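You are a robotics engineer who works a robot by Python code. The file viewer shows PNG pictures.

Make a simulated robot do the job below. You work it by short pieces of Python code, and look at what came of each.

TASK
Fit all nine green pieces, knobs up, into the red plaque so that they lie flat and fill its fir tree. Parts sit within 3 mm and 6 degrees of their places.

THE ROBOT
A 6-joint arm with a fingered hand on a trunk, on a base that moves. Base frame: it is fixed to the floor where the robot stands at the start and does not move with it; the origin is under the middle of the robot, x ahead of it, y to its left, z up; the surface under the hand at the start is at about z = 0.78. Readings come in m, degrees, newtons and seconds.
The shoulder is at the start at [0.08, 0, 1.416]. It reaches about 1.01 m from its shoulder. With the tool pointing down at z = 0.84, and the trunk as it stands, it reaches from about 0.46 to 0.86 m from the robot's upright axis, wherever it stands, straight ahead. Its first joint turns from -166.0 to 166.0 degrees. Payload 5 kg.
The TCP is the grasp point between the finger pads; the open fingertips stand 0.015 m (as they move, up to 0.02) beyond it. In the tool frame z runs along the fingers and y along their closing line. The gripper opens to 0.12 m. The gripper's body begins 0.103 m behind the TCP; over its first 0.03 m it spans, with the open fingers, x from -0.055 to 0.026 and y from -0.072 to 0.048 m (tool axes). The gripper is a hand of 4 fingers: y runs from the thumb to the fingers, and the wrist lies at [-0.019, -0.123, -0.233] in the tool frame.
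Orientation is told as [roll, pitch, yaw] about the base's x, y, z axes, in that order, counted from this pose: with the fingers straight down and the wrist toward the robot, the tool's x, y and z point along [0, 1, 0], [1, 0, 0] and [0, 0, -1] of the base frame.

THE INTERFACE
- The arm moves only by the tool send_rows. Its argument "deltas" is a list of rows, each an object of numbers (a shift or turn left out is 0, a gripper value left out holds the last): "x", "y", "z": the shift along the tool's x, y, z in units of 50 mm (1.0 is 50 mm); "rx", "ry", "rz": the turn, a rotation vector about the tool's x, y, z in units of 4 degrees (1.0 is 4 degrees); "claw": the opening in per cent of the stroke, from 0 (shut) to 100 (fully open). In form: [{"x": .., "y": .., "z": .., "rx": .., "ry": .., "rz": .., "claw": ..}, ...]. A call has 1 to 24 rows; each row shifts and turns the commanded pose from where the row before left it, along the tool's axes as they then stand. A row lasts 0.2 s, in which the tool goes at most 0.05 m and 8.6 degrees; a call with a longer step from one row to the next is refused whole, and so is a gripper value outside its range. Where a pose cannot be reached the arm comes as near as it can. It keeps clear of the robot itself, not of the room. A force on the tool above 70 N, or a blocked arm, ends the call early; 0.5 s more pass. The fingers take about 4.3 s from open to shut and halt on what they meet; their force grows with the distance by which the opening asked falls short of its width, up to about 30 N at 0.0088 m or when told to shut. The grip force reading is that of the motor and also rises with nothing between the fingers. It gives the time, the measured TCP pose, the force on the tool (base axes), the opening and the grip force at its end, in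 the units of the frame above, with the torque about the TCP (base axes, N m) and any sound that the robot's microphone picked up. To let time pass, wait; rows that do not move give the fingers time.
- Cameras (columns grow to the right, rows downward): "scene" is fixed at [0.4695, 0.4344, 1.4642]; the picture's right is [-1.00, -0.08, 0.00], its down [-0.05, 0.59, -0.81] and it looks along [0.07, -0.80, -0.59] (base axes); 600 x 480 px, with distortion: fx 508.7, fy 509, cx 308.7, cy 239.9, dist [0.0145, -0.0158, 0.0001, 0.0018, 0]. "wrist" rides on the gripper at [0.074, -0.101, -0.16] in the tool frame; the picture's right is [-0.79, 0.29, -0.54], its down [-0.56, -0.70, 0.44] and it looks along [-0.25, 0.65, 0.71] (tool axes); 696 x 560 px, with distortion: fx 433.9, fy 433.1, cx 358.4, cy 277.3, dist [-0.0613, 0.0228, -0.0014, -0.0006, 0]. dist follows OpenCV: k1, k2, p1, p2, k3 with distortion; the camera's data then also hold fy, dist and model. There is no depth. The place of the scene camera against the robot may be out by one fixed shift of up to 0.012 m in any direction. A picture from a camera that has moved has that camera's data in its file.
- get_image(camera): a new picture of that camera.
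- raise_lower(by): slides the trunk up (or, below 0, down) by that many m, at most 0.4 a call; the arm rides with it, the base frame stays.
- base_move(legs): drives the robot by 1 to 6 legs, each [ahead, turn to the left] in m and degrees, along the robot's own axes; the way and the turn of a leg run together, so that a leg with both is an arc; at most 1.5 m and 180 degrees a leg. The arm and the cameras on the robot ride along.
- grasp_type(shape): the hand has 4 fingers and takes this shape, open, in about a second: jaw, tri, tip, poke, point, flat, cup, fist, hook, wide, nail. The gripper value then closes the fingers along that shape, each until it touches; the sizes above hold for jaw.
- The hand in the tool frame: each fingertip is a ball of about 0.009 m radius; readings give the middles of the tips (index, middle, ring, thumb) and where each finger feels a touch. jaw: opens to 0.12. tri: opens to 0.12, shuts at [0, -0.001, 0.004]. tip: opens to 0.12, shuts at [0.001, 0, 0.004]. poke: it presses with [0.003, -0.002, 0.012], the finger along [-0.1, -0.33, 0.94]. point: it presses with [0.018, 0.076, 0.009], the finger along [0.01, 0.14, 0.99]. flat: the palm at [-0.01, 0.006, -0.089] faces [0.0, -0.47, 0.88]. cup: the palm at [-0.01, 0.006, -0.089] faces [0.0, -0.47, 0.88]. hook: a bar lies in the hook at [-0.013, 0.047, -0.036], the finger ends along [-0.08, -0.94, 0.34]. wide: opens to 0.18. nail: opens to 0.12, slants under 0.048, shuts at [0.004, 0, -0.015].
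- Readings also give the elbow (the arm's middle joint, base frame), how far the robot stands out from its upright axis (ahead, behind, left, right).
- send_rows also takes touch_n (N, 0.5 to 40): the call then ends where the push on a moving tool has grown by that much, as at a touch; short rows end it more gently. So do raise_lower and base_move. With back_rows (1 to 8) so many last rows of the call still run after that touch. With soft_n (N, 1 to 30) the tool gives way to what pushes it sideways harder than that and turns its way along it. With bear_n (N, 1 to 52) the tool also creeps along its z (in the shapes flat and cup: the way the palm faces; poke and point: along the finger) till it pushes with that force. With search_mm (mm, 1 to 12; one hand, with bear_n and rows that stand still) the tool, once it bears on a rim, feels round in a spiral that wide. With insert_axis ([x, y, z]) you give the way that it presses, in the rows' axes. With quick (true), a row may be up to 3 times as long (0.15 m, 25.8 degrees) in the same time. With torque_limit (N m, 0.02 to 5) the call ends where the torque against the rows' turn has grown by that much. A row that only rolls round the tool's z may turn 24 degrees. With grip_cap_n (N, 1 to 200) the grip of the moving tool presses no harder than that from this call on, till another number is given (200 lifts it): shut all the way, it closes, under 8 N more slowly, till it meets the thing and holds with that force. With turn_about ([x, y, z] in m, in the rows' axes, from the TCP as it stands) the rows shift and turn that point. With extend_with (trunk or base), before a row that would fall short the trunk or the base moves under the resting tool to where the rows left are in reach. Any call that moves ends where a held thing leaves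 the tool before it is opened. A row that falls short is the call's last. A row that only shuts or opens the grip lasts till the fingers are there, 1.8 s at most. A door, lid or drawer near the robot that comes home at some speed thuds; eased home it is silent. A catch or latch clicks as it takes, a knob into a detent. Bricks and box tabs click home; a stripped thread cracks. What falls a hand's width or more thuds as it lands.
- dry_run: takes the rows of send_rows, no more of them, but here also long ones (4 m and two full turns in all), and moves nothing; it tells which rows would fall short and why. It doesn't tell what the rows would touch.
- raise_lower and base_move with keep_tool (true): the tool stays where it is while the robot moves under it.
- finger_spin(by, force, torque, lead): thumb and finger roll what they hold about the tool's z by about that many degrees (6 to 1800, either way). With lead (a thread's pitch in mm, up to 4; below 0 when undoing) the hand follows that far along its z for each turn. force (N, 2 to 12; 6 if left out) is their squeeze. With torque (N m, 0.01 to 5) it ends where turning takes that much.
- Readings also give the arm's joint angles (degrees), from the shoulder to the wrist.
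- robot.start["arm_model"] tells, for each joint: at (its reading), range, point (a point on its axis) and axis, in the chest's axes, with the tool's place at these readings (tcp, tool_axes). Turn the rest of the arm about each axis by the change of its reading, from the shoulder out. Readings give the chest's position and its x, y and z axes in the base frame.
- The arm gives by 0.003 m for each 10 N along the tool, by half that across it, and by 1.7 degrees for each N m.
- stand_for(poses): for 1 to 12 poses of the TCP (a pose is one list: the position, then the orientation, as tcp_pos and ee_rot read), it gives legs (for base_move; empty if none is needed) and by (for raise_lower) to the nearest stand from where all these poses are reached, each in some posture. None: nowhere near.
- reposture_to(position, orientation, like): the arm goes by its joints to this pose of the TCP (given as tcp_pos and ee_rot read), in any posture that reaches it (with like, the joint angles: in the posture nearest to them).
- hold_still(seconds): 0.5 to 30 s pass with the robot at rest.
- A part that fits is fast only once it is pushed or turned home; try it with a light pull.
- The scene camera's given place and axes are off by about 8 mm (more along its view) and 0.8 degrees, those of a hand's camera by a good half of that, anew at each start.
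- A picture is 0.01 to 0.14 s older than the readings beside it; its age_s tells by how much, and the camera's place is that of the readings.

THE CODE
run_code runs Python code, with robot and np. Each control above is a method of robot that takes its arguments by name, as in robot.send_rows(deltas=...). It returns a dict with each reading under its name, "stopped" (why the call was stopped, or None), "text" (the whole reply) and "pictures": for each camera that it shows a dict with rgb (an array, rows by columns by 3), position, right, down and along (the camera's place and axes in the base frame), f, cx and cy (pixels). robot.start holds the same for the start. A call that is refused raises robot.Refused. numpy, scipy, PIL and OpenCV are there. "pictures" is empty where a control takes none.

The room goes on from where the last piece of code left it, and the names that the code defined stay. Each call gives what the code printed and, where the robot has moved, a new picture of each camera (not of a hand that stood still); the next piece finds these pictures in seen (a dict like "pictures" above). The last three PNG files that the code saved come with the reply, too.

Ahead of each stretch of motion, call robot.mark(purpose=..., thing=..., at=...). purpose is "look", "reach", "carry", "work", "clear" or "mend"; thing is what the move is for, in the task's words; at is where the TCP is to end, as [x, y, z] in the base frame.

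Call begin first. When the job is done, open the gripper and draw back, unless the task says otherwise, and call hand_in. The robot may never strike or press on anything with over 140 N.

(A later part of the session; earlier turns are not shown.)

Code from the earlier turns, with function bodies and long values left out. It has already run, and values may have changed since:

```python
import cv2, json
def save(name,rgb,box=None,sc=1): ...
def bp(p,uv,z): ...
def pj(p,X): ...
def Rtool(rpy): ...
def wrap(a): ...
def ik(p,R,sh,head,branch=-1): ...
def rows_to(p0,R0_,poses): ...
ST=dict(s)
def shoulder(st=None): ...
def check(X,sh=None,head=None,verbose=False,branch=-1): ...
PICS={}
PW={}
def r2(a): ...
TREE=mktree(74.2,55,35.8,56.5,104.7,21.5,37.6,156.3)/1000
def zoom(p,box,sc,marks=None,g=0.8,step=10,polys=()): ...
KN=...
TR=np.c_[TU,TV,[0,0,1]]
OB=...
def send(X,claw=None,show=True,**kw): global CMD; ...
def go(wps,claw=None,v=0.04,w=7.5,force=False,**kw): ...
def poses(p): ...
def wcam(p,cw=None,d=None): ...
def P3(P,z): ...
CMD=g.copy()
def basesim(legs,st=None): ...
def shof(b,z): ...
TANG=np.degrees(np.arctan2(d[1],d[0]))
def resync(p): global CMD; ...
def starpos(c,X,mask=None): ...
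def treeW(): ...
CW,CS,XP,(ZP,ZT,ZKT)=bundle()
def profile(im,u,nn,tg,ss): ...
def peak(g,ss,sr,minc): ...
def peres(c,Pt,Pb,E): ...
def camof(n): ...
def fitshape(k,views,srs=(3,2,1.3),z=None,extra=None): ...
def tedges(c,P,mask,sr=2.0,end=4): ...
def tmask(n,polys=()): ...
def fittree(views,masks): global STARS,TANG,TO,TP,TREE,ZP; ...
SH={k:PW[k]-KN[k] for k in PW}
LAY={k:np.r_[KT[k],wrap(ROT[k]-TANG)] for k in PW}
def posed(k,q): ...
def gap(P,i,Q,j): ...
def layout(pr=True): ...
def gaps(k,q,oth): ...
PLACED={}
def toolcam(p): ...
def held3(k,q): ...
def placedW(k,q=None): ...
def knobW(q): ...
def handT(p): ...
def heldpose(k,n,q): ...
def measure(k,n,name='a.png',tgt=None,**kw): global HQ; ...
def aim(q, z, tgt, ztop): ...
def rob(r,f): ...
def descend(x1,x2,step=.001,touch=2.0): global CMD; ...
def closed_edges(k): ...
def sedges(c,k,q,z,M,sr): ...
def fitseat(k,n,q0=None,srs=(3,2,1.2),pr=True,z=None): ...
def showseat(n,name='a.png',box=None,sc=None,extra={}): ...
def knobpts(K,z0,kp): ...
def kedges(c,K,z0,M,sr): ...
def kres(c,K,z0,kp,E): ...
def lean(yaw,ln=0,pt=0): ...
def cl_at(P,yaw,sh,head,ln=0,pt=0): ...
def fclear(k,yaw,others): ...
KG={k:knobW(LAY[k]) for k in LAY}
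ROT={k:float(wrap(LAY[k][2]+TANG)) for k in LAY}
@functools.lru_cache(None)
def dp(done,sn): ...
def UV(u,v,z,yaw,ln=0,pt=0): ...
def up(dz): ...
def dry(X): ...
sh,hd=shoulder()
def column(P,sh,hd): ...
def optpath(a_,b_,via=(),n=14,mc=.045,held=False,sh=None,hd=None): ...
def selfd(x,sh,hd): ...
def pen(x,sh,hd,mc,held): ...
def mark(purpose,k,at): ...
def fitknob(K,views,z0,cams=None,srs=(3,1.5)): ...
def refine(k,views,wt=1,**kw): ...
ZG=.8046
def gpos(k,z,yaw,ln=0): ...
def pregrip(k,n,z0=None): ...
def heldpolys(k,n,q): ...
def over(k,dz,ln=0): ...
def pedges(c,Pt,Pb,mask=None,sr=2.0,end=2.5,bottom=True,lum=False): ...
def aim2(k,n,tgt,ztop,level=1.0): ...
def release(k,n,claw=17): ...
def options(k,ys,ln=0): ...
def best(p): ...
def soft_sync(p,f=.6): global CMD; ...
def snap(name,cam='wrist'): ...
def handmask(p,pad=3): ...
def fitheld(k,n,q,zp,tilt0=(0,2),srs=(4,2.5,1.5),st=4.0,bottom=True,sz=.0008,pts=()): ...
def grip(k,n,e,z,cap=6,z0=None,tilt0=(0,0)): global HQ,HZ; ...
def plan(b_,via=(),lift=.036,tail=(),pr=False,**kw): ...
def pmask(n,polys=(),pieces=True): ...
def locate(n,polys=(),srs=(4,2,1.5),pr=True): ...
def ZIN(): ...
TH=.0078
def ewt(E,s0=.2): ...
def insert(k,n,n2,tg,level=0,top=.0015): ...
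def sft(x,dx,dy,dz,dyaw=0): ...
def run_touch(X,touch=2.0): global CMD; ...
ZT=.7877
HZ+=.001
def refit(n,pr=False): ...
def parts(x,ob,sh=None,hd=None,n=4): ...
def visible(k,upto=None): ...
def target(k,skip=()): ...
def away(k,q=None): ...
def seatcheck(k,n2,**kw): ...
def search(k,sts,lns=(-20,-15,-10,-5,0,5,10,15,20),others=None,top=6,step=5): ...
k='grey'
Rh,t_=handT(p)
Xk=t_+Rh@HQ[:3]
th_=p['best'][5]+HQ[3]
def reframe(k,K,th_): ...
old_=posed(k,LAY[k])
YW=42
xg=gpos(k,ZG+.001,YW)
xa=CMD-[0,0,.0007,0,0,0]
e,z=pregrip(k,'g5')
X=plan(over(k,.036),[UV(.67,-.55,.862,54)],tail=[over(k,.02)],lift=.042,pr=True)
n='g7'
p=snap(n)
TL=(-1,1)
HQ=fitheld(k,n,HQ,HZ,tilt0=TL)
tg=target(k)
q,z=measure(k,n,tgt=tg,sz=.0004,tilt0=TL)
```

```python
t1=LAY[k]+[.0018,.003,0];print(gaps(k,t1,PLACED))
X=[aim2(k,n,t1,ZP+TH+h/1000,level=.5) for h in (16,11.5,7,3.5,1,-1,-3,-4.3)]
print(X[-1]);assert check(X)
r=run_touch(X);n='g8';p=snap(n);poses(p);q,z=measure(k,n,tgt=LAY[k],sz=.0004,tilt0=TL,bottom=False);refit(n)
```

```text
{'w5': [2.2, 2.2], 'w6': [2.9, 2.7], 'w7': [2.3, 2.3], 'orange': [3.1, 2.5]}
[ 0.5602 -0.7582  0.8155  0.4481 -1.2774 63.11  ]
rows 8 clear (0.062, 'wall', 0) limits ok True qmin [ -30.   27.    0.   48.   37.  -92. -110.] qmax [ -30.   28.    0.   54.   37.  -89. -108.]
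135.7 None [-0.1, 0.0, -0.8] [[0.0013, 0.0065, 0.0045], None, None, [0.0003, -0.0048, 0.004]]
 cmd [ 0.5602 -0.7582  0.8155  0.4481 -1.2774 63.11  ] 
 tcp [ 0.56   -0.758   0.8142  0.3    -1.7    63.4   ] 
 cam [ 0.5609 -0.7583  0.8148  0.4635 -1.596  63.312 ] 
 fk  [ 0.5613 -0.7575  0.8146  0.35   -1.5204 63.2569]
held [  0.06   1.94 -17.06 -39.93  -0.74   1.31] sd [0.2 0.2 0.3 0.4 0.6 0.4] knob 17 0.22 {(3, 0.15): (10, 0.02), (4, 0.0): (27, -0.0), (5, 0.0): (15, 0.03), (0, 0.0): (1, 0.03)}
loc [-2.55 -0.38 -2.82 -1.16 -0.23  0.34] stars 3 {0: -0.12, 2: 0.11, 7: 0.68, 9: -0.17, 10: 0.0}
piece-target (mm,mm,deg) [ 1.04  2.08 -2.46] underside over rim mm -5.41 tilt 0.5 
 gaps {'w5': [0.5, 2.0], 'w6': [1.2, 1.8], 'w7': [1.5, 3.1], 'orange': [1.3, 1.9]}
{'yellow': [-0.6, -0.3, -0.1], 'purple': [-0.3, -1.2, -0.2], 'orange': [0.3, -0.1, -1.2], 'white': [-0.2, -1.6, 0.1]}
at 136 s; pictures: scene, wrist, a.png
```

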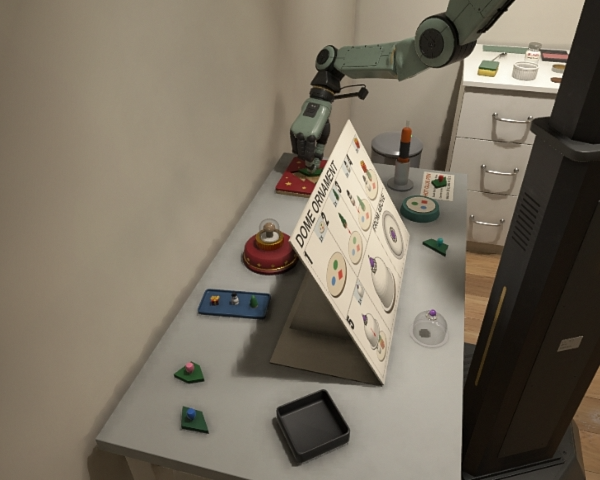

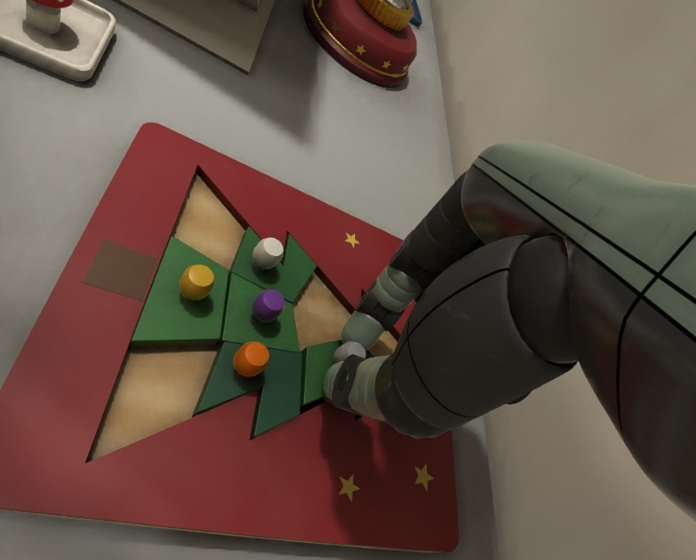

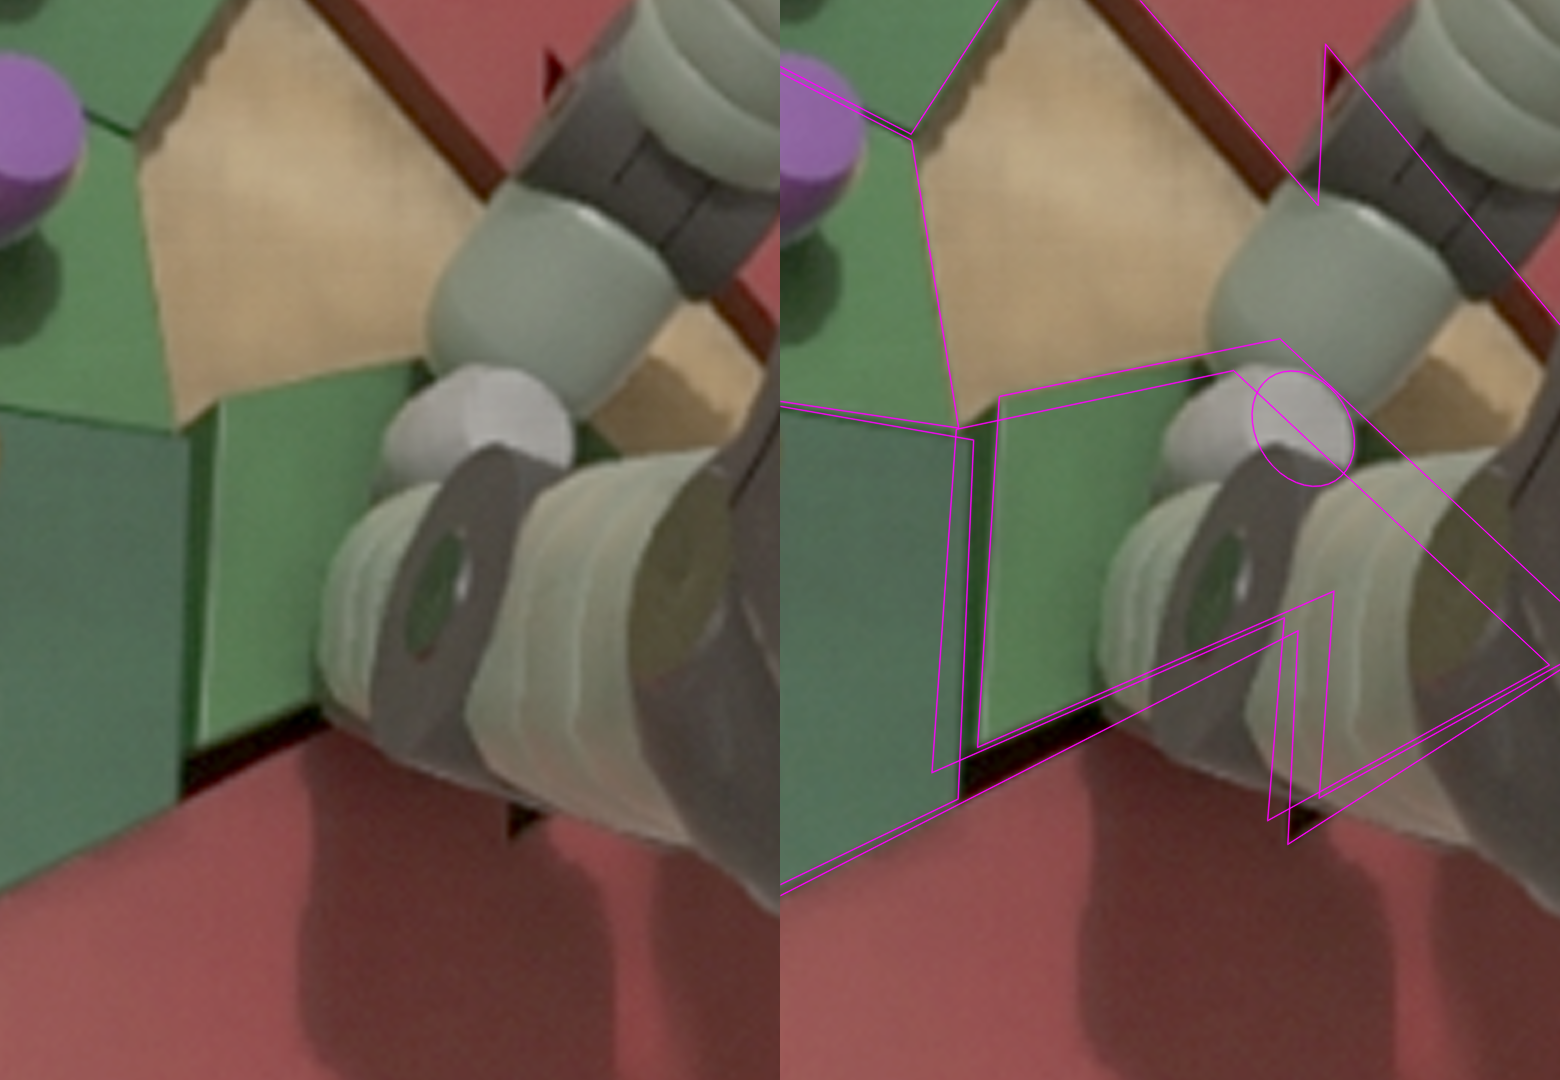

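```python
x0=CMD.copy();X=[sft(x0,-.5,-1,0,1.2),sft(x0,-1,-2,0,2.2),sft(x0,-1.4,-2.9,-.4,2.2),sft(x0,-1.4,-2.9,-1.2,2.2)]
r=run_touch(X);n='g9';p=snap(n);q,z=measure(k,n,tgt=LAY[k],sz=.0004,tilt0=TL,bottom=False);refit(n)
```

```text
137.3 stopped in row 4: the force on the tool changed by as much as was asked; the commanded pose now lies on the row's line, as far along as the tool got [-0.4, 0.1, 0.9] [[0.0018, 0.007, 0.0049], None, None, [0.0006, -0.0047, 0.0046]]
held [  0.16   1.87 -17.04 -39.41  -0.82   1.49] sd [0.3 0.2 0.3 0.4 1.3 1.1] knob 17 0.21 {(3, 0.15): (9, 0.35), (4, 0.0): (27, -0.02), (5, 0.0): (15, 0.01)}
loc [-2.1  -0.65 -1.95 -0.9  -0.2   0.34] stars 2 {0: -0.1, 9: -0.09, 2: 0.11, 10: -0.04}
piece-target (mm,mm,deg) [ 0.33 -0.68 -0.18] underside over rim mm -5.68 tilt 0.5 
 gaps {'w5': [0.0, 0.2], 'w6': [1.3, 1.2], 'w7': [0.1, 0.2], 'orange': [1.1, 0.7]}
{'yellow': [-0.6, -0.3, -0.1], 'purple': [-0.3, -1.1, -0.3], 'orange': [0.4, -0.0, -1.4], 'white': [-0.3, -1.6, -0.1]}
at 137 s; pictures: scene, wrist, a.png
```

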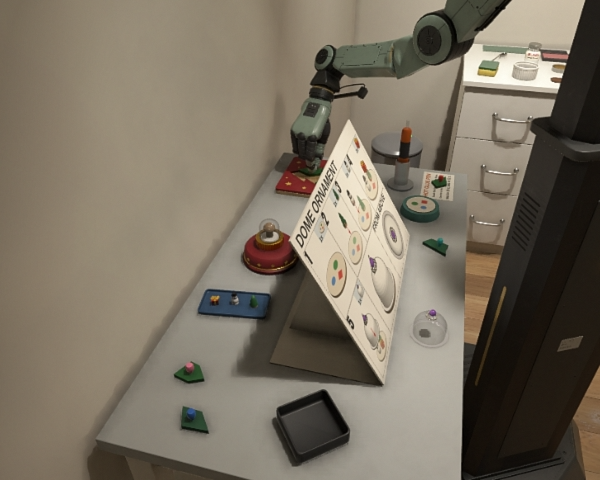

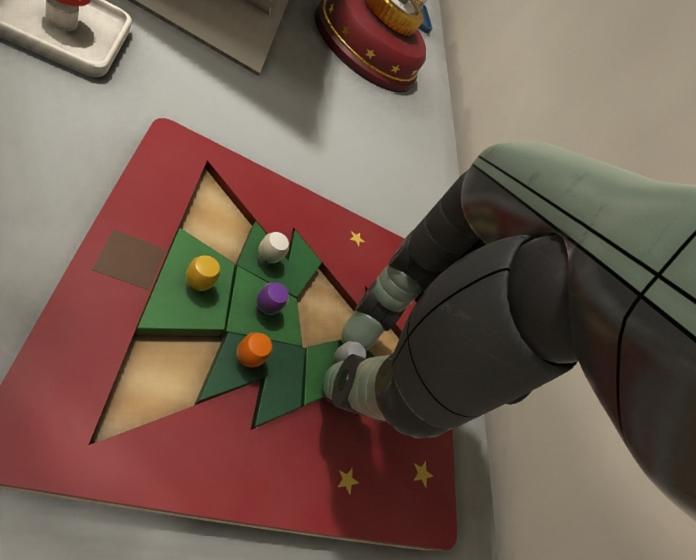

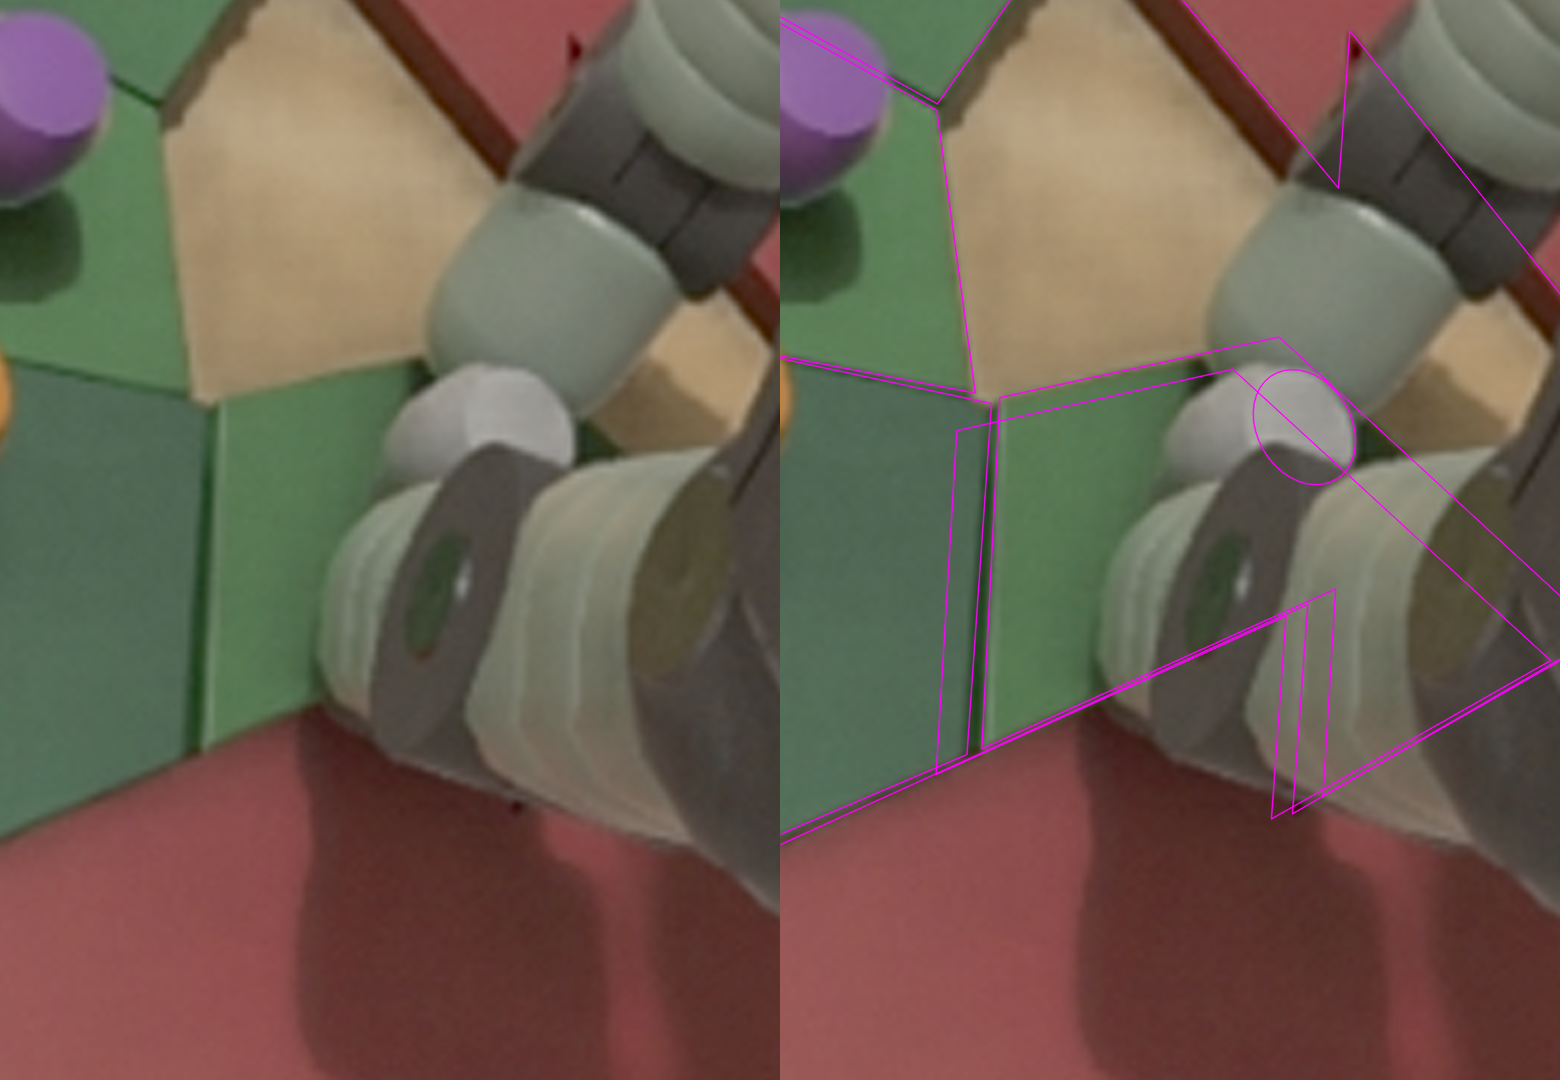

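```python
PLACED[k]=q;release(k,'g10',claw=18);refit('g10');showseat('g10')
options('teal',[0,55,60,65,70,75,80]);options('red',[95,100,105,110,115]);options('red',[100,105,110,115],10)
fig=np.full((700,900,3),255,np.uint8)
def px_(P): return (np.c_[450-P[:,1]*4000,680-P[:,0]*4000]).astype(np.int32)
cv2.polylines(fig,[px_(TREE)],True,(200,0,0),1,cv2.LINE_AA)
for l in LAY:
    P_=posed(l,PLACED.get(l,LAY[l]));cv2.polylines(fig,[px_(P_)],True,(0,140,0) if l in PLACED else (0,0,255),1,cv2.LINE_AA);cc=px_(PLACED.get(l,LAY[l])[None,:2])[0];cv2.circle(fig,tuple(map(int,cc)),28,(0,0,0),1);cv2.putText(fig,l,(int(cc[0]-22),int(cc[1])),0,.45,(0,0,0))
    for i_,u_ in enumerate(px_(P_*.85+P_.mean(0)*.15)): cv2.putText(fig,str(i_),(int(u_[0]-4),int(u_[1]+4)),0,.35,(90,90,90))
save('lay.png',fig)
```

```text
t 138.8 | stopped None | tcp_pos [0.559, -0.7598, 0.8131] | ee_rot [0.4, -1.5, 65.0] | contact_force [0.8, -0.2, 0.5] | width 0.0226 | gripper_force 0.1 {'mean force': [-0.1, 0.06, 0.24], "joints allow a turn about the tool's z of": [230.0, -20.0]}
loc [-1.9  -0.68 -2.07 -0.86 -0.22  0.46] stars 2 {0: -0.1, 2: 0.09, 4: 0.06, 9: -0.07, 10: -0.01}
seat grey [ 0.41 -0.52 -0.1 ] sd [0.1  0.08 0.28] {0: (4, -0.27), 3: (4, 0.09), 4: (27, -0.08), 5: (20, 0.2)} 
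     {'w5': [0.2, 0.3], 'w6': [1.4, 1.3], 'w7': [0.2, 0.3], 'orange': [1.2, 0.6]}
{'yellow': [-0.6, -0.3, -0.1], 'purple': [-0.3, -1.1, -0.3], 'orange': [0.3, -0.1, -1.1], 'white': [-0.3, -1.5, 0.0], 'grey': [0.4, -0.5, -0.1]}
place 0 fing 5.3 (0.036, 'wall', [-37.0, 7.0, 0.0, 79.0, 24.0, -57.0, -43.0], 0.261, 0.108) | pick 5 (0.028, 'card', [-103.0, -47.0, 0.0, 115.0, -25.0, -37.0, 42.0], 0.288, 0.116)
place 55 fing 1.5 (0.034, 'wall', [-33.0, 26.0, 0.0, 52.0, 37.0, -83.0, -100.0], 0.367, 0.081) | pick 60 (0.037, 'card', [-38.0, -34.0, 0.0, 112.0, 37.0, -83.0, -101.0], 0.034, 0.082)
place 60 fing 3.2 (0.036, 'wall', [-34.0, 28.0, 0.0, 48.0, 37.0, -84.0, -105.0], 0.378, 0.083) | pick 65 (0.04, 'card', [-39.0, -33.0, 0.0, 111.0, 37.0, -85.0, -103.0], 0.043, 0.08)
place 65 fing 5.0 (0.038, 'wall', [-34.0, 30.0, 0.0, 44.0, 36.0, -86.0, -110.0], 0.389, 0.086) | pick 70 (0.042, 'card', [-41.0, -32.0, 0.0, 111.0, 36.0, -88.0, -106.0], 0.053, 0.08)
place 70 fing 6.8 (0.039, 'wall', [-34.0, 33.0, 0.0, 40.0, 35.0, -86.0, -114.0], 0.4, 0.09) | pick 75 (0.044, 'card', [-42.0, -30.0, 0.0, 110.0, 36.0, -91.0, -108.0], 0.063, 0.079)
place 75 fing 8.6 (0.039, 'wall', [-35.0, 36.0, 0.0, 35.0, 34.0, -87.0, -119.0], 0.412, 0.094) | pick 80 (0.042, 'turn', [-44.0, -29.0, 0.0, 110.0, 35.0, -93.0, -110.0], 0.073, 0.079)
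place 80 fing 10.5 (0.028, 'wall', [-35.0, 39.0, 0.0, 28.0, 33.0, -87.0, -124.0], 0.426, 0.099) | pick 85 (0.04, 'turn', [-46.0, -28.0, 0.0, 109.0, 34.0, -96.0, -112.0], 0.082, 0.08)
place 95 fing 7.1 (0.065, 'glue', [-36.0, 18.0, 0.0, 64.0, 28.0, -106.0, -129.0], 0.322, 0.091) | pick -132 (0.004, 'glue', [-36.0, -21.0, 0.0, 105.0, -37.0, -88.0, 98.0], 0.098, 0.116)
place 100 fing 7.8 (0.064, 'mush', [-37.0, 19.0, 0.0, 62.0, 27.0, -108.0, -132.0], 0.327, 0.094) | pick -127 (0.007, 'glue', [-35.0, -23.0, 0.0, 106.0, -37.0, -84.0, 94.0], 0.09, 0.116)
place 105 fing 6.0 (0.062, 'mush', [-38.0, 21.0, 0.0, 60.0, 25.0, -109.0, -136.0], 0.33, 0.098) | pick -122 (0.012, 'glue', [-35.0, -24.0, 0.0, 107.0, -37.0, -81.0, 90.0], 0.081, 0.116)
place 110 fing 4.1 (0.061, 'mush', [-40.0, 22.0, 0.0, 59.0, 23.0, -110.0, -141.0], 0.333, 0.101) | pick -117 (0.019, 'glue', [-34.0, -26.0, 0.0, 108.0, -37.0, -76.0, 85.0], 0.072, 0.116)
place 115 fing 2.3 (0.061, 'mush', [-41.0, 22.0, 0.0, 57.0, 21.0, -111.0, -145.0], 0.335, 0.104) | pick -112 (0.025, 'glue', [-32.0, -27.0, 0.0, 109.0, -37.0, -72.0, 80.0], 0.062, 0.116)
place 100 fing 7.8 (0.057, 'wall', [-41.0, 25.0, 0.0, 51.0, 22.0, -108.0, -127.0], 0.35, 0.088) | pick -127 (0.019, 'glue', [-35.0, -28.0, 0.0, 108.0, -39.0, -74.0, 102.0], 0.061, 0.116)
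place 105 fing 6.0 (0.049, 'wall', [-42.0, 26.0, 0.0, 50.0, 20.0, -109.0, -131.0], 0.351, 0.092) | pick -122 (0.027, 'glue', [-33.0, -29.0, 0.0, 109.0, -38.0, -69.0, 97.0], 0.05, 0.116)
place 110 fing 4.1 (0.042, 'wall', [-43.0, 27.0, 0.0, 49.0, 18.0, -110.0, -135.0], 0.352, 0.096) | pick -117 (0.035, 'glue', [-30.0, -31.0, 0.0, 109.0, -37.0, -64.0, 91.0], 0.039, 0.116)
place 115 fing 2.3 (0.035, 'wall', [-44.0, 28.0, 0.0, 48.0, 16.0, -110.0, -139.0], 0.352, 0.099) | pick -112 (0.042, 'glue', [-27.0, -32.0, 0.0, 110.0, -36.0, -58.0, 84.0], 0.028, 0.116)
at 139 s; pictures: scene, wrist, a.png, lay.png
```

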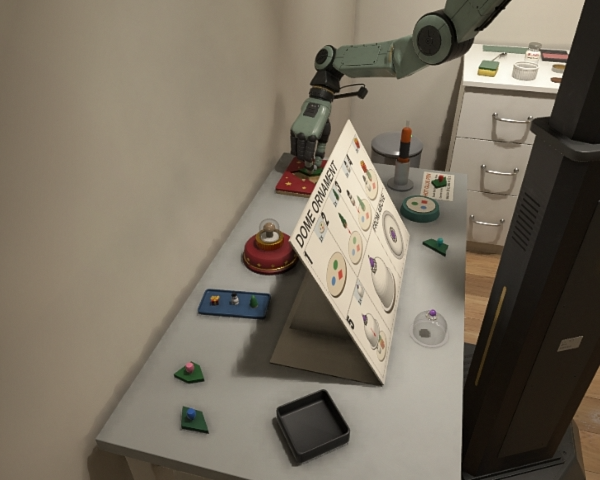

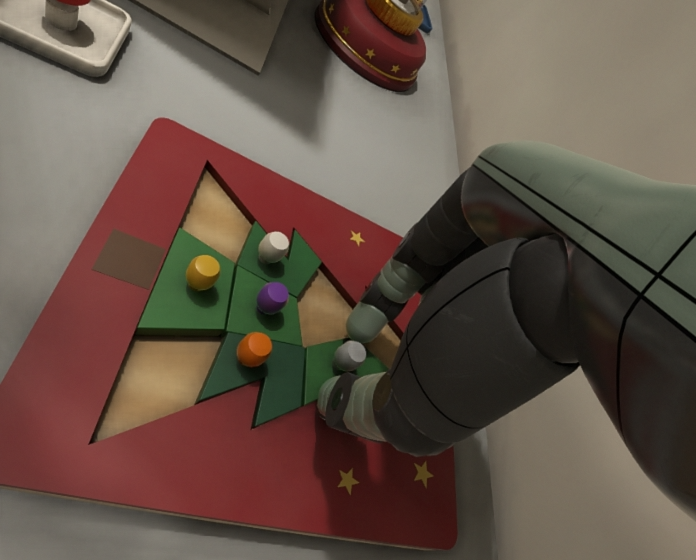

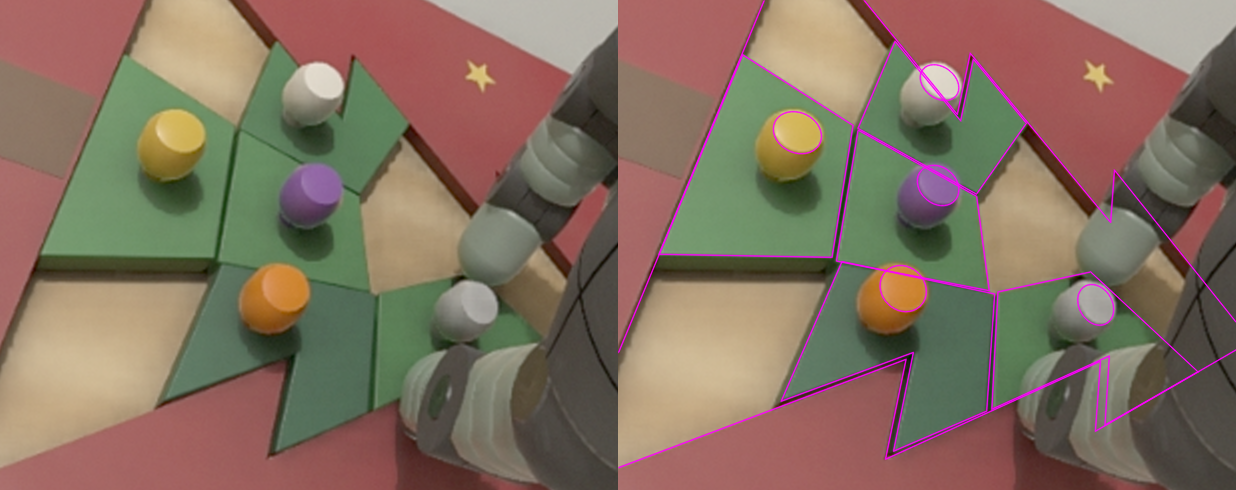

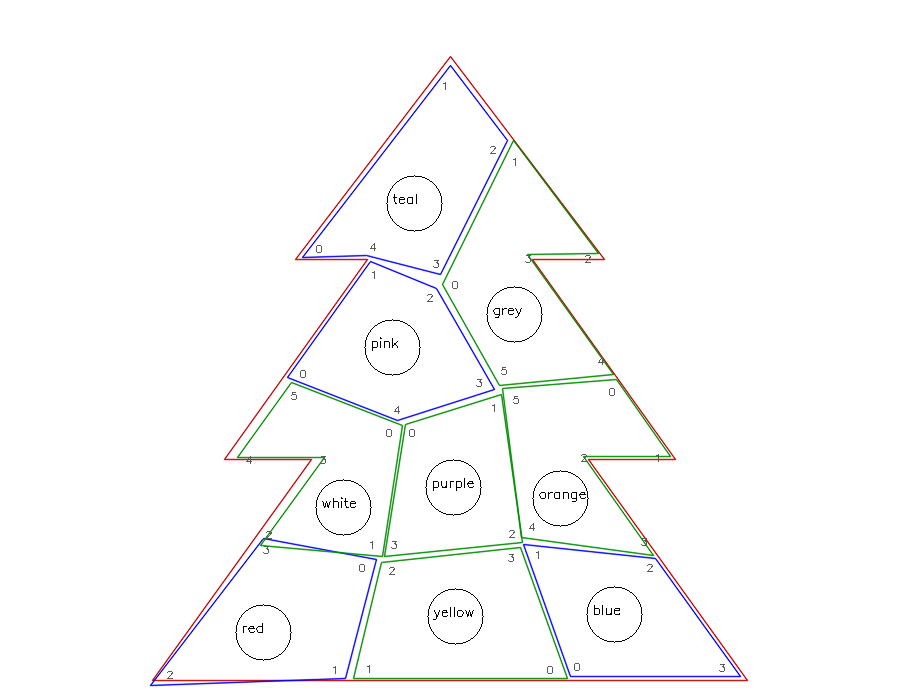

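```python
k='teal';YW=74
X=plan(gpos(k,.87,YW),[UV(.52,-.57,.885,72),UV(.42,-.49,.89,74)],pr=True)
sh,hd=shoulder();print(np.array([ik(x[:3],Rtool(x[3:]),sh,hd)[0] for x in X]).round())
```

```text
rows 21 clear (0.039, 'card', 10) limits ok True qmin [ -76.  -33.    0.   48.    3. -110. -121.] qmax [-30.  29.   0. 135.  36. -90. -83.]
would fall short: row 19, 20 (row 19: the arm would meet the robot's body; short by 0.004 m and 3.0 degrees; the last pose is in reach with the trunk moved by -0.7 m; with extend_with the robot looks for a place from which the rows are in reach)
clr [63, 63, 63, 78, 84, 90, 93, 70, 53, 42, 39, 39, 46, 56, 62, 71, 74, 75, 75, 75, 74] cam 0.055
[[ 0.682 -0.652  0.822  0.448 -1.277 65.31 ]
 [ 0.682 -0.652  0.845  0.448 -1.277 65.31 ]
 [ 0.642 -0.643  0.867 -2.238  6.741 72.033]
 [ 0.588 -0.629  0.891 -5.672 17.726 80.28 ]
 [ 0.53  -0.608  0.921 -8.41  29.102 88.072]
 [ 0.473 -0.57   0.953 -8.31  36.287 94.061]
 [ 0.434 -0.507  0.95  -7.676 35.47  94.86 ]
 [ 0.396 -0.45   0.918 -9.472 28.575 91.193]
 [ 0.363 -0.408  0.891 -6.379 18.029 83.127]
 [ 0.348 -0.408  0.875 -2.085  6.264 76.555]
 [ 0.344 -0.413  0.87   0.     0.    74.   ]]
Traceback (most recent call last):
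  File "code115", line 2, in <module>
    X=plan(gpos(k,.87,YW),[UV(.52,-.57,.885,72),UV(.42,-.49,.89,74)],pr=True)
  File "code69", line 15, in plan
    if not ok or 'every row' not in tx: raise RuntimeError('path not clear')
                                        ^^^^^^^^^^^^^^^^^^^^^^^^^^^^^^^^^^^^
RuntimeError: path not clear
at 139 s; pictures: scene, wrist
```

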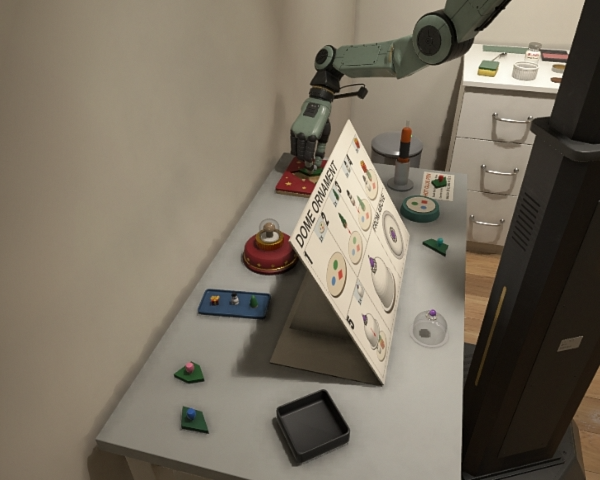

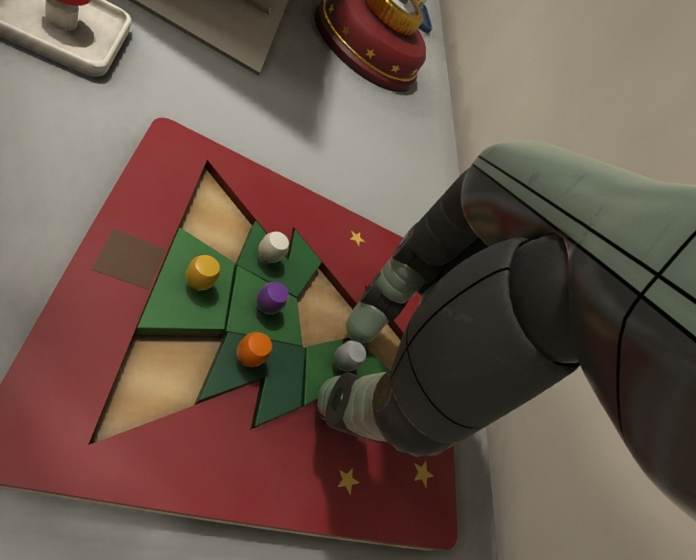

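```python
sh,hd=shoulder()
for z_ in (.8046,.84,.87):
  for y_ in (5,60,70,75,80,85): print(z_,y_,selfd(gpos(k,z_,y_),sh,hd))
```

```text
0.8046 5 (array([-100.,  -47.,    0.,  115.,  -24.,  -36.,   38.]), np.float64(0.278), np.float64(0.116))
0.8046 60 (array([ -39.,  -34.,    0.,  112.,   37.,  -82., -100.]), np.float64(0.036), np.float64(0.082))
0.8046 70 (array([ -42.,  -32.,    0.,  111.,   36.,  -88., -105.]), np.float64(0.055), np.float64(0.079))
0.8046 75 (array([ -43.,  -30.,    0.,  110.,   36.,  -90., -107.]), np.float64(0.065), np.float64(0.079))
0.8046 80 (array([ -45.,  -29.,    0.,  110.,   35.,  -93., -110.]), np.float64(0.074), np.float64(0.079))
0.8046 85 (array([ -46.,  -28.,    0.,  109.,   34.,  -95., -112.]), np.float64(0.083), np.float64(0.079))
0.84 5 (array([-100.,  -49.,    0.,  122.,  -21.,  -40.,   35.]), np.float64(0.286), np.float64(0.116))
0.84 60 (array([-39., -36.,   0., 119.,  37., -86., -97.]), np.float64(0.031), np.float64(0.074))
0.84 70 (array([ -42.,  -33.,    0.,  118.,   36.,  -92., -102.]), np.float64(0.049), np.float64(0.071))
0.84 75 (array([ -43.,  -31.,    0.,  117.,   36.,  -95., -104.]), np.float64(0.059), np.float64(0.071))
0.84 80 (array([ -45.,  -30.,    0.,  116.,   35.,  -97., -106.]), np.float64(0.069), np.float64(0.071))
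0.84 85 (array([ -46.,  -29.,    0.,  116.,   35., -100., -109.]), np.float64(0.078), np.float64(0.071))
0.87 5 (array([-100.,  -51.,    0.,  127.,  -20.,  -44.,   33.]), np.float64(0.292), np.float64(0.116))
0.87 60 (array([-39., -37.,   0., 124.,  37., -90., -94.]), np.float64(0.028), np.float64(0.066))
0.87 70 (array([-42., -34.,   0., 123.,  36., -96., -99.]), np.float64(0.046), np.float64(0.063))
0.87 75 (array([ -43.,  -32.,    0.,  122.,   36.,  -99., -101.]), np.float64(0.056), np.float64(0.063))
0.87 80 (array([ -45.,  -31.,    0.,  122.,   36., -101., -104.]), np.float64(0.066), np.float64(0.063))
0.87 85 (array([ -46.,  -29.,    0.,  121.,   35., -104., -106.]), np.float64(0.076), np.float64(0.064))
at 139 s; pictures: none, as the robot has not moved
```

```python
YW=7
options('teal',[-3,0,2,4])
parts(gpos(k,ZG,YW),'card');parts(np.r_[KG[k],.814,0,0,2],'wall')
X=plan(gpos(k,.865,YW),[UV(.52,-.59,.885,35),UV(.39,-.50,.89,15)],pr=True)
print(np.array([ik(x[:3],Rtool(x[3:]),sh,hd)[0] for x in X]).round()[::2])
```

```text
place -3 fing 6.4 (0.037, 'wall', [-38.0, 6.0, 0.0, 80.0, 22.0, -56.0, -39.0], 0.257, 0.11) | pick 2 (0.027, 'card', [-113.0, -46.0, 0.0, 115.0, -33.0, -43.0, 58.0], 0.321, 0.116)
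place 0 fing 5.3 (0.036, 'wall', [-37.0, 7.0, 0.0, 79.0, 24.0, -57.0, -43.0], 0.261, 0.108) | pick 5 (0.028, 'card', [-103.0, -47.0, 0.0, 115.0, -25.0, -37.0, 42.0], 0.288, 0.116)
place 2 fing 4.5 (0.035, 'wall', [-37.0, 8.0, 0.0, 79.0, 26.0, -58.0, -46.0], 0.264, 0.107) | pick 7 (0.029, 'card', [-95.0, -47.0, 0.0, 115.0, -17.0, -33.0, 27.0], 0.26, 0.116)
place 4 fing 3.8 (0.034, 'wall', [-36.0, 8.0, 0.0, 78.0, 27.0, -59.0, -48.0], 0.267, 0.105) | pick 9 (0.029, 'card', [-87.0, -47.0, 0.0, 115.0, -6.0, -32.0, 10.0], 0.231, 0.116)
2 hand [ 0.008  0.05  -0.03 ] 0.011 [ 0.316 -0.455  0.835] [ 0.39  -0.393  0.835] 0.027
1 hand [ 0.005  0.036 -0.015] 0.011 [ 0.303 -0.46   0.82 ] [ 0.378 -0.4    0.82 ] 0.03
7 hand [-0.04   0.05  -0.065] 0.012 [ 0.322 -0.502  0.87 ] [ 0.404 -0.439  0.87 ] 0.031
0 hand [0.001 0.022 0.   ] 0.011 [ 0.289 -0.465  0.805] [ 0.365 -0.408  0.805] 0.034
7 hand [-0.04   0.05  -0.065] 0.012 [ 0.64  -0.778  0.879] [ 0.765 -0.655  0.879] 0.035
5 hand [-0.014  0.05  -0.06 ] 0.012 [ 0.639 -0.752  0.874] [ 0.76  -0.629  0.874] 0.04
3 hand [ 0.008  0.052 -0.06 ] 0.012 [ 0.64  -0.73   0.874] [ 0.757 -0.608  0.874] 0.043
2 hand [ 0.008  0.05  -0.03 ] 0.011 [ 0.638 -0.73   0.844] [ 0.755 -0.608  0.844] 0.046
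rows 20 clear (0.043, 'card', 12) limits ok True qmin [ -93.  -50.    0.   48.  -16.  -97. -112.] qmax [-30.  29.   0. 140.  36. -41.  20.]
every row is in reach
clr [63, 63, 63, 72, 76, 78, 84, 79, 67, 61, 62, 51, 43, 42, 43, 44, 48, 53, 56, 57] cam 0.056
[[  0.682  -0.652   0.822   0.448  -1.277  65.31 ]
 [  0.682  -0.652   0.846   0.448  -1.277  65.31 ]
 [  0.657  -0.64    0.867  -2.562   2.206  54.982]
 [  0.622  -0.623   0.891  -6.618   6.836  41.594]
 [  0.581  -0.605   0.92  -10.524  11.83   28.292]
 [  0.532  -0.583   0.951 -14.743  16.974  15.145]
 [  0.471  -0.551   0.975 -19.467  21.321   2.451]
 [  0.41   -0.508   0.959 -18.907  18.385  -2.41 ]
 [  0.371  -0.46    0.912  -9.933   9.184   1.163]
 [  0.348  -0.422   0.872  -1.496   1.347   6.086]]
[[ -30.   29.    0.   48.   36.  -91. -112.]
 [ -30.   27.    0.   55.   36.  -95. -109.]
 [ -30.   16.    0.   78.   35.  -95.  -96.]
 [ -32.    4.    0.   98.   29.  -91.  -81.]
 [ -37.   -5.    0.  114.   19.  -90.  -65.]
 [ -45.  -12.    0.  127.    5.  -91.  -48.]
 [ -59.  -19.    0.  137.  -10.  -96.  -29.]
 [ -73.  -31.    0.  140.  -16.  -90.   -9.]
 [ -83.  -44.    0.  136.  -13.  -66.    8.]
 [ -91.  -50.    0.  128.  -12.  -44.   19.]]
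at 139 s; pictures: scene, wrist
```

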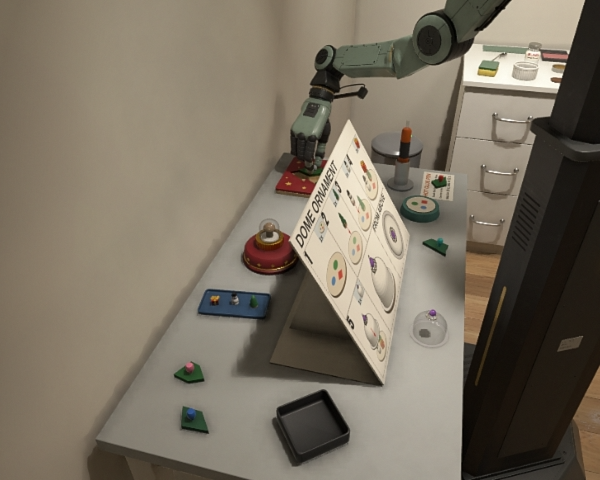

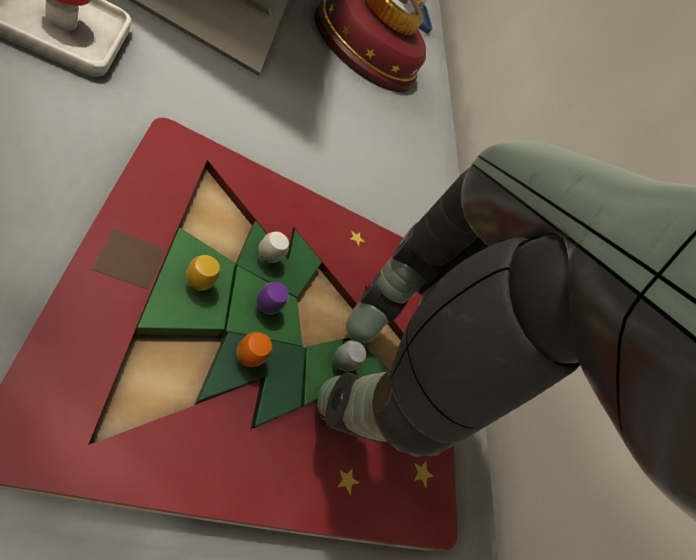

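```python
def dry(X): return robot.dry_run(deltas=rows_to(CMD[:3],Rtool(CMD[3:]),[(x[:3],Rtool(x[3:])) for x in np.array(X)]))['text'].split('\n')[0]
tx=dry([*X,gpos(k,.835,YW),gpos(k,ZG,YW)]);print(tx);assert 'every row' in tx
XT=X.copy()
mark('reach',k,gpos(k,ZG,YW));r=send(X,claw=[None,None,None,20])
p=snap('t1');soft_sync(p);poses(p);print(ST['joint angles'],ST['chest position'])
c=camof('t1');u=pj(c,P3(PW[k],ZT));print(u)
save('a.png',zoom(p,(int(u[:,0].min()-30),int(u[:,1].min()-30),int(u[:,0].max()+30),int(u[:,1].max()+30)),6,None,.55,0,polys=[u]))
```

```text
every row is in reach
t 143.3 | stopped None | tcp_pos [0.2677, -0.4671, 0.8664] | ee_rot [0.0, -0.2, 7.0] | contact_force [0.6, 0.2, -0.3] | width 0.024 | gripper_force 0.0 {"joints allow a turn about the tool's z of": [0.0, 0.0]}
 cmd [ 0.2673 -0.4681  0.865   0.0107 -0.1429  6.9917] 
 tcp [ 0.2677 -0.4671  0.8664  0.     -0.2     7.    ] 
 cam [ 0.2671 -0.4681  0.8639  0.0779 -0.3033  6.9582] 
 fk  [ 0.2669 -0.4681  0.8646 -0.0243 -0.2111  7.0001]
[-93.6, -50.3, 0.0, 126.4, -13.6, -40.6, 22.2] [0.0916, -0.4382, 1.5061]
[[237.9462 382.224 ]
 [327.267  367.3663]
 [328.3457 403.8323]
 [277.9062 428.6248]
 [258.9757 400.5306]]
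at 143 s; pictures: scene, wrist, a.png
```

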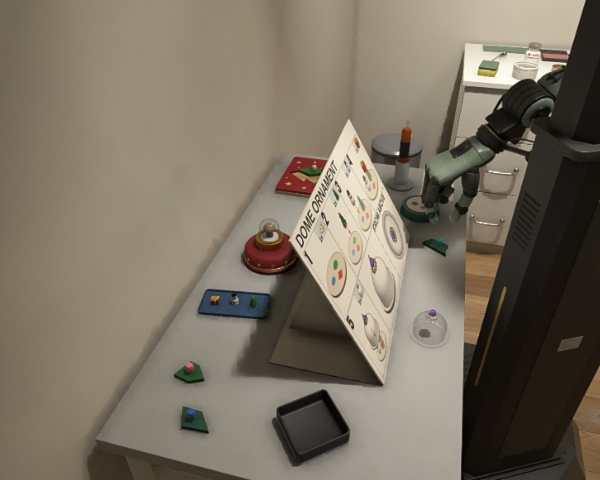

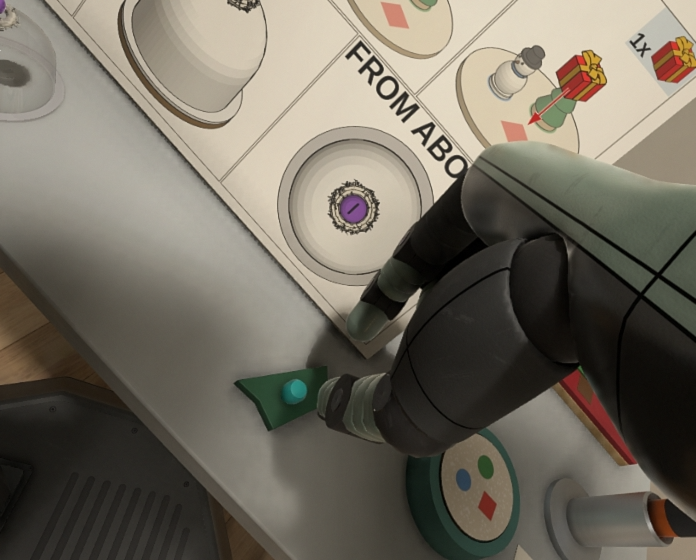

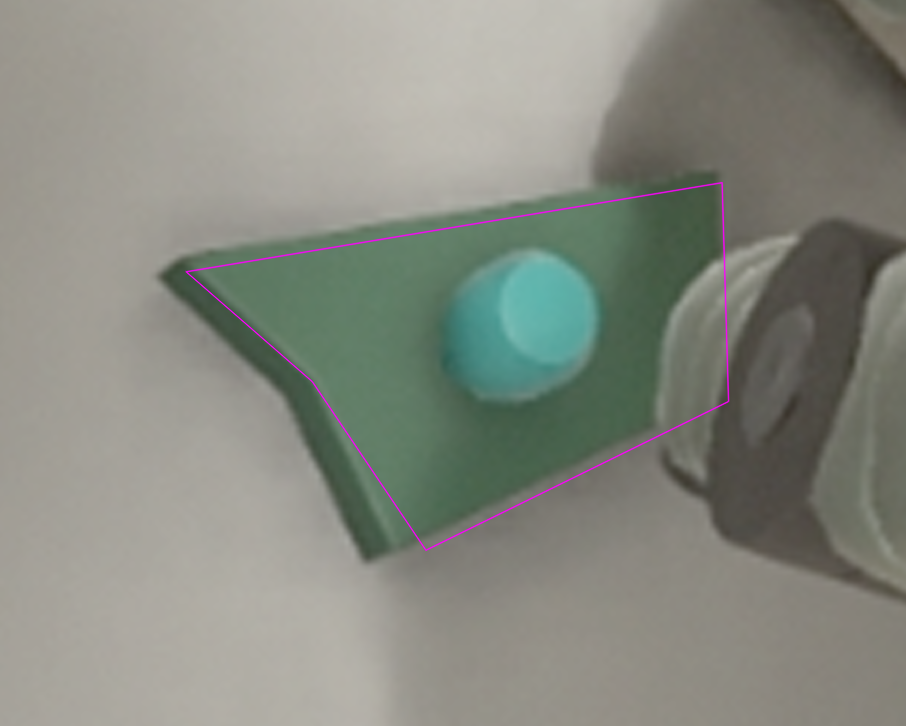

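```python
Z_=np.array([[183,256],[720,173],[726,392],[393,550],[308,372]])/6-.5+[207,337]
PW[k]=bp(c,Z_,ZT)[:,:2];KN[k]=fitknob(KN[k]+[.0005,.001],['t1'],ZT)
im=refine(k,['y3','p5','o1','t1']);save('b.png',im);print(np.round(SH[k]*1000,1).tolist(),ROT[k]);layout()
```

```text
knob [ 0.266  -0.4665] n [31] res 0.19
teal n [0, 54, 74, 117] rms [None, 0.18, 0.05, 0.12] off [[0.0, -0.0], [1.5, -0.4], [-1.7, 0.1], [-0.0, 0.3]] 
   len [61.1 24.3 39.8 17.9 17.5] ang [ 52.8  73.7 117.6  93.7 202.1]
knob [ 0.266  -0.4665] n [31] res 0.19
wall gap, piece gap [0.8251 1.0869]
teal [0.119  0.009  6.1931] {'w3': [0.8, 0.8], 'w4': [0.7, 0.9], 'w5': [0.9, 1.2], 'pink': [1.2, 1.2], 'grey': [1.1, 0.9]}
[[-10.0, 29.3], [34.3, -12.8], [13.3, -25.0], [-20.4, -3.9], [-11.9, 11.9]] -4.397465810372182
wall gap, piece gap [0.8251 1.0869]
pink [83.3 14.3 91.8] {'w2': [0.8, 0.9], 'white': [1.1, 1.3], 'teal': [1.2, 1.2], 'grey': [1.1, 1.1], 'purple': [1.2, 1.1]}
blue [ 16.3 -41.3  97.1] {'w9': [0.9, 0.8], 'w10': [0.8, 0.8], 'orange': [1.1, 0.9], 'yellow': [1.1, 1.1]}
yellow [  16.3   -1.2 -162. ] {'w10': [0.8, 0.9], 'blue': [1.1, 1.1], 'red': [1.8, 1.1], 'purple': [1.2, 1.1]}
purple [48.4  0.1  0.4] {'white': [1.1, 1.0], 'pink': [1.1, 1.2], 'orange': [1.2, 1.0], 'yellow': [1.1, 1.2]}
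red [  11.7   46.7 -122.9] {'w10': [0.2, -1.4], 'w0': [0.3, 1.6], 'white': [-1.7, 0.9], 'yellow': [1.1, 1.8]}
orange [ 44.9 -27.6 -87.2] {'w7': [0.9, 0.8], 'w8': [0.8, 0.4], 'w9': [0.9, 0.4], 'grey': [1.0, 0.9], 'blue': [0.9, 1.1], 'purple': [1.0, 1.2]}
teal [119.    9.    6.2] {'w3': [0.8, 0.8], 'w4': [0.7, 0.9], 'w5': [0.9, 1.2], 'pink': [1.2, 1.2], 'grey': [1.1, 0.9]}
white [ 43.3  28.3 -82.4] {'w0': [0.8, 0.7], 'w1': [0.9, 0.9], 'w2': [0.9, 0.9], 'pink': [1.3, 1.1], 'purple': [1.0, 1.1], 'red': [0.9, -1.9]}
grey [ 90.9 -15.8  36.3] {'w5': [0.8, 0.8], 'w6': [1.0, 0.8], 'w7': [0.8, 0.8], 'pink': [1.1, 1.1], 'teal': [0.9, 1.1], 'orange': [0.9, 1.0]}
at 143 s; pictures: b.png
```

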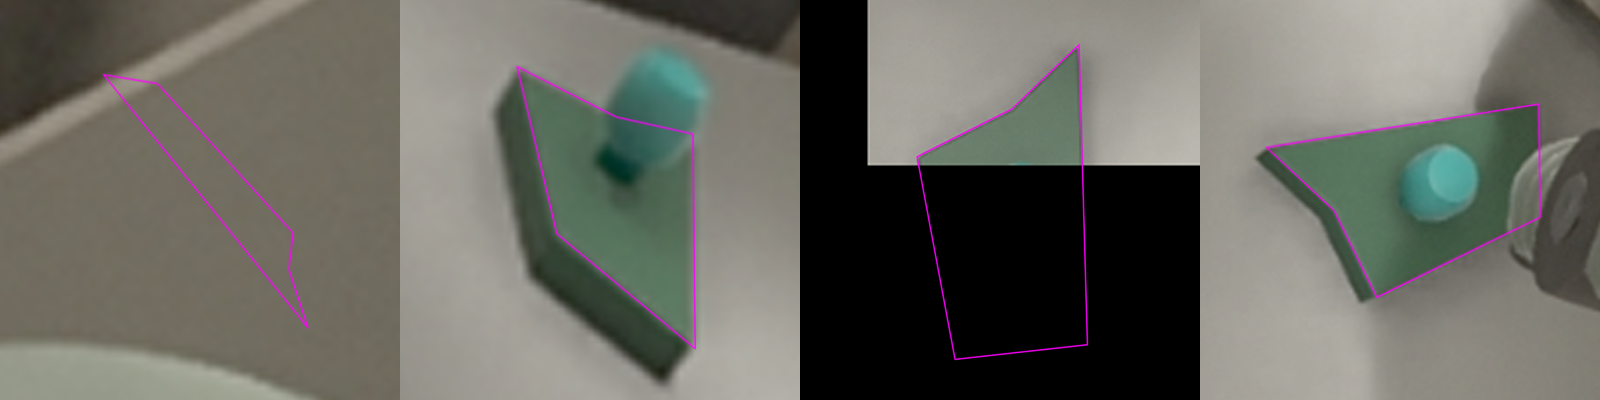

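```python
cc=bp(c,[[367,359]],.783);print(cc@TR,OB['card'](cc));assert abs(OB['card'](cc)[0])<.008
go([gpos(k,ZG+.001,YW)],claw=18,v=.016);e,z=pregrip(k,'t2');poses(PICS['t2'])
```

```text
[[ 0.4106 -0.4399  0.783 ]] [-0.0006]
rows 6 clear (0.028, 'card', 5) limits ok True qmin [-94. -50.   0. 115. -16. -40.  21.] qmax [-93. -46.   0. 126. -13. -34.  25.]
t 144.9 | stopped None | tcp_pos [0.2681, -0.4678, 0.8041] | ee_rot [0.1, -0.3, 7.0] | contact_force [0.1, 0.2, 0.6] | width 0.0209 | gripper_force 0.1 {"joints allow a turn about the tool's z of": [0.0, 0.0]}
knob [ 0.2645 -0.4668] n [20] res 0.18
knob off the pinch point (fwd,left) mm [-1.7  0.1] tcp z 0.8045 [[0.0022, 0.0201, 0.0052], [-0.0001, -0.0216, 0.0036]]
 cmd [ 0.2677 -0.4673  0.8056  0.      0.      7.    ] 
 tcp [ 0.2681 -0.4678  0.8041  0.1    -0.3     7.    ] 
 cam [ 0.2691 -0.4679  0.8055  0.0843 -0.2445  7.0702] 
 fk  [ 0.2666 -0.4668  0.8039  0.0729 -0.1979  6.9984]
at 145 s; pictures: scene, wrist, a.png
```

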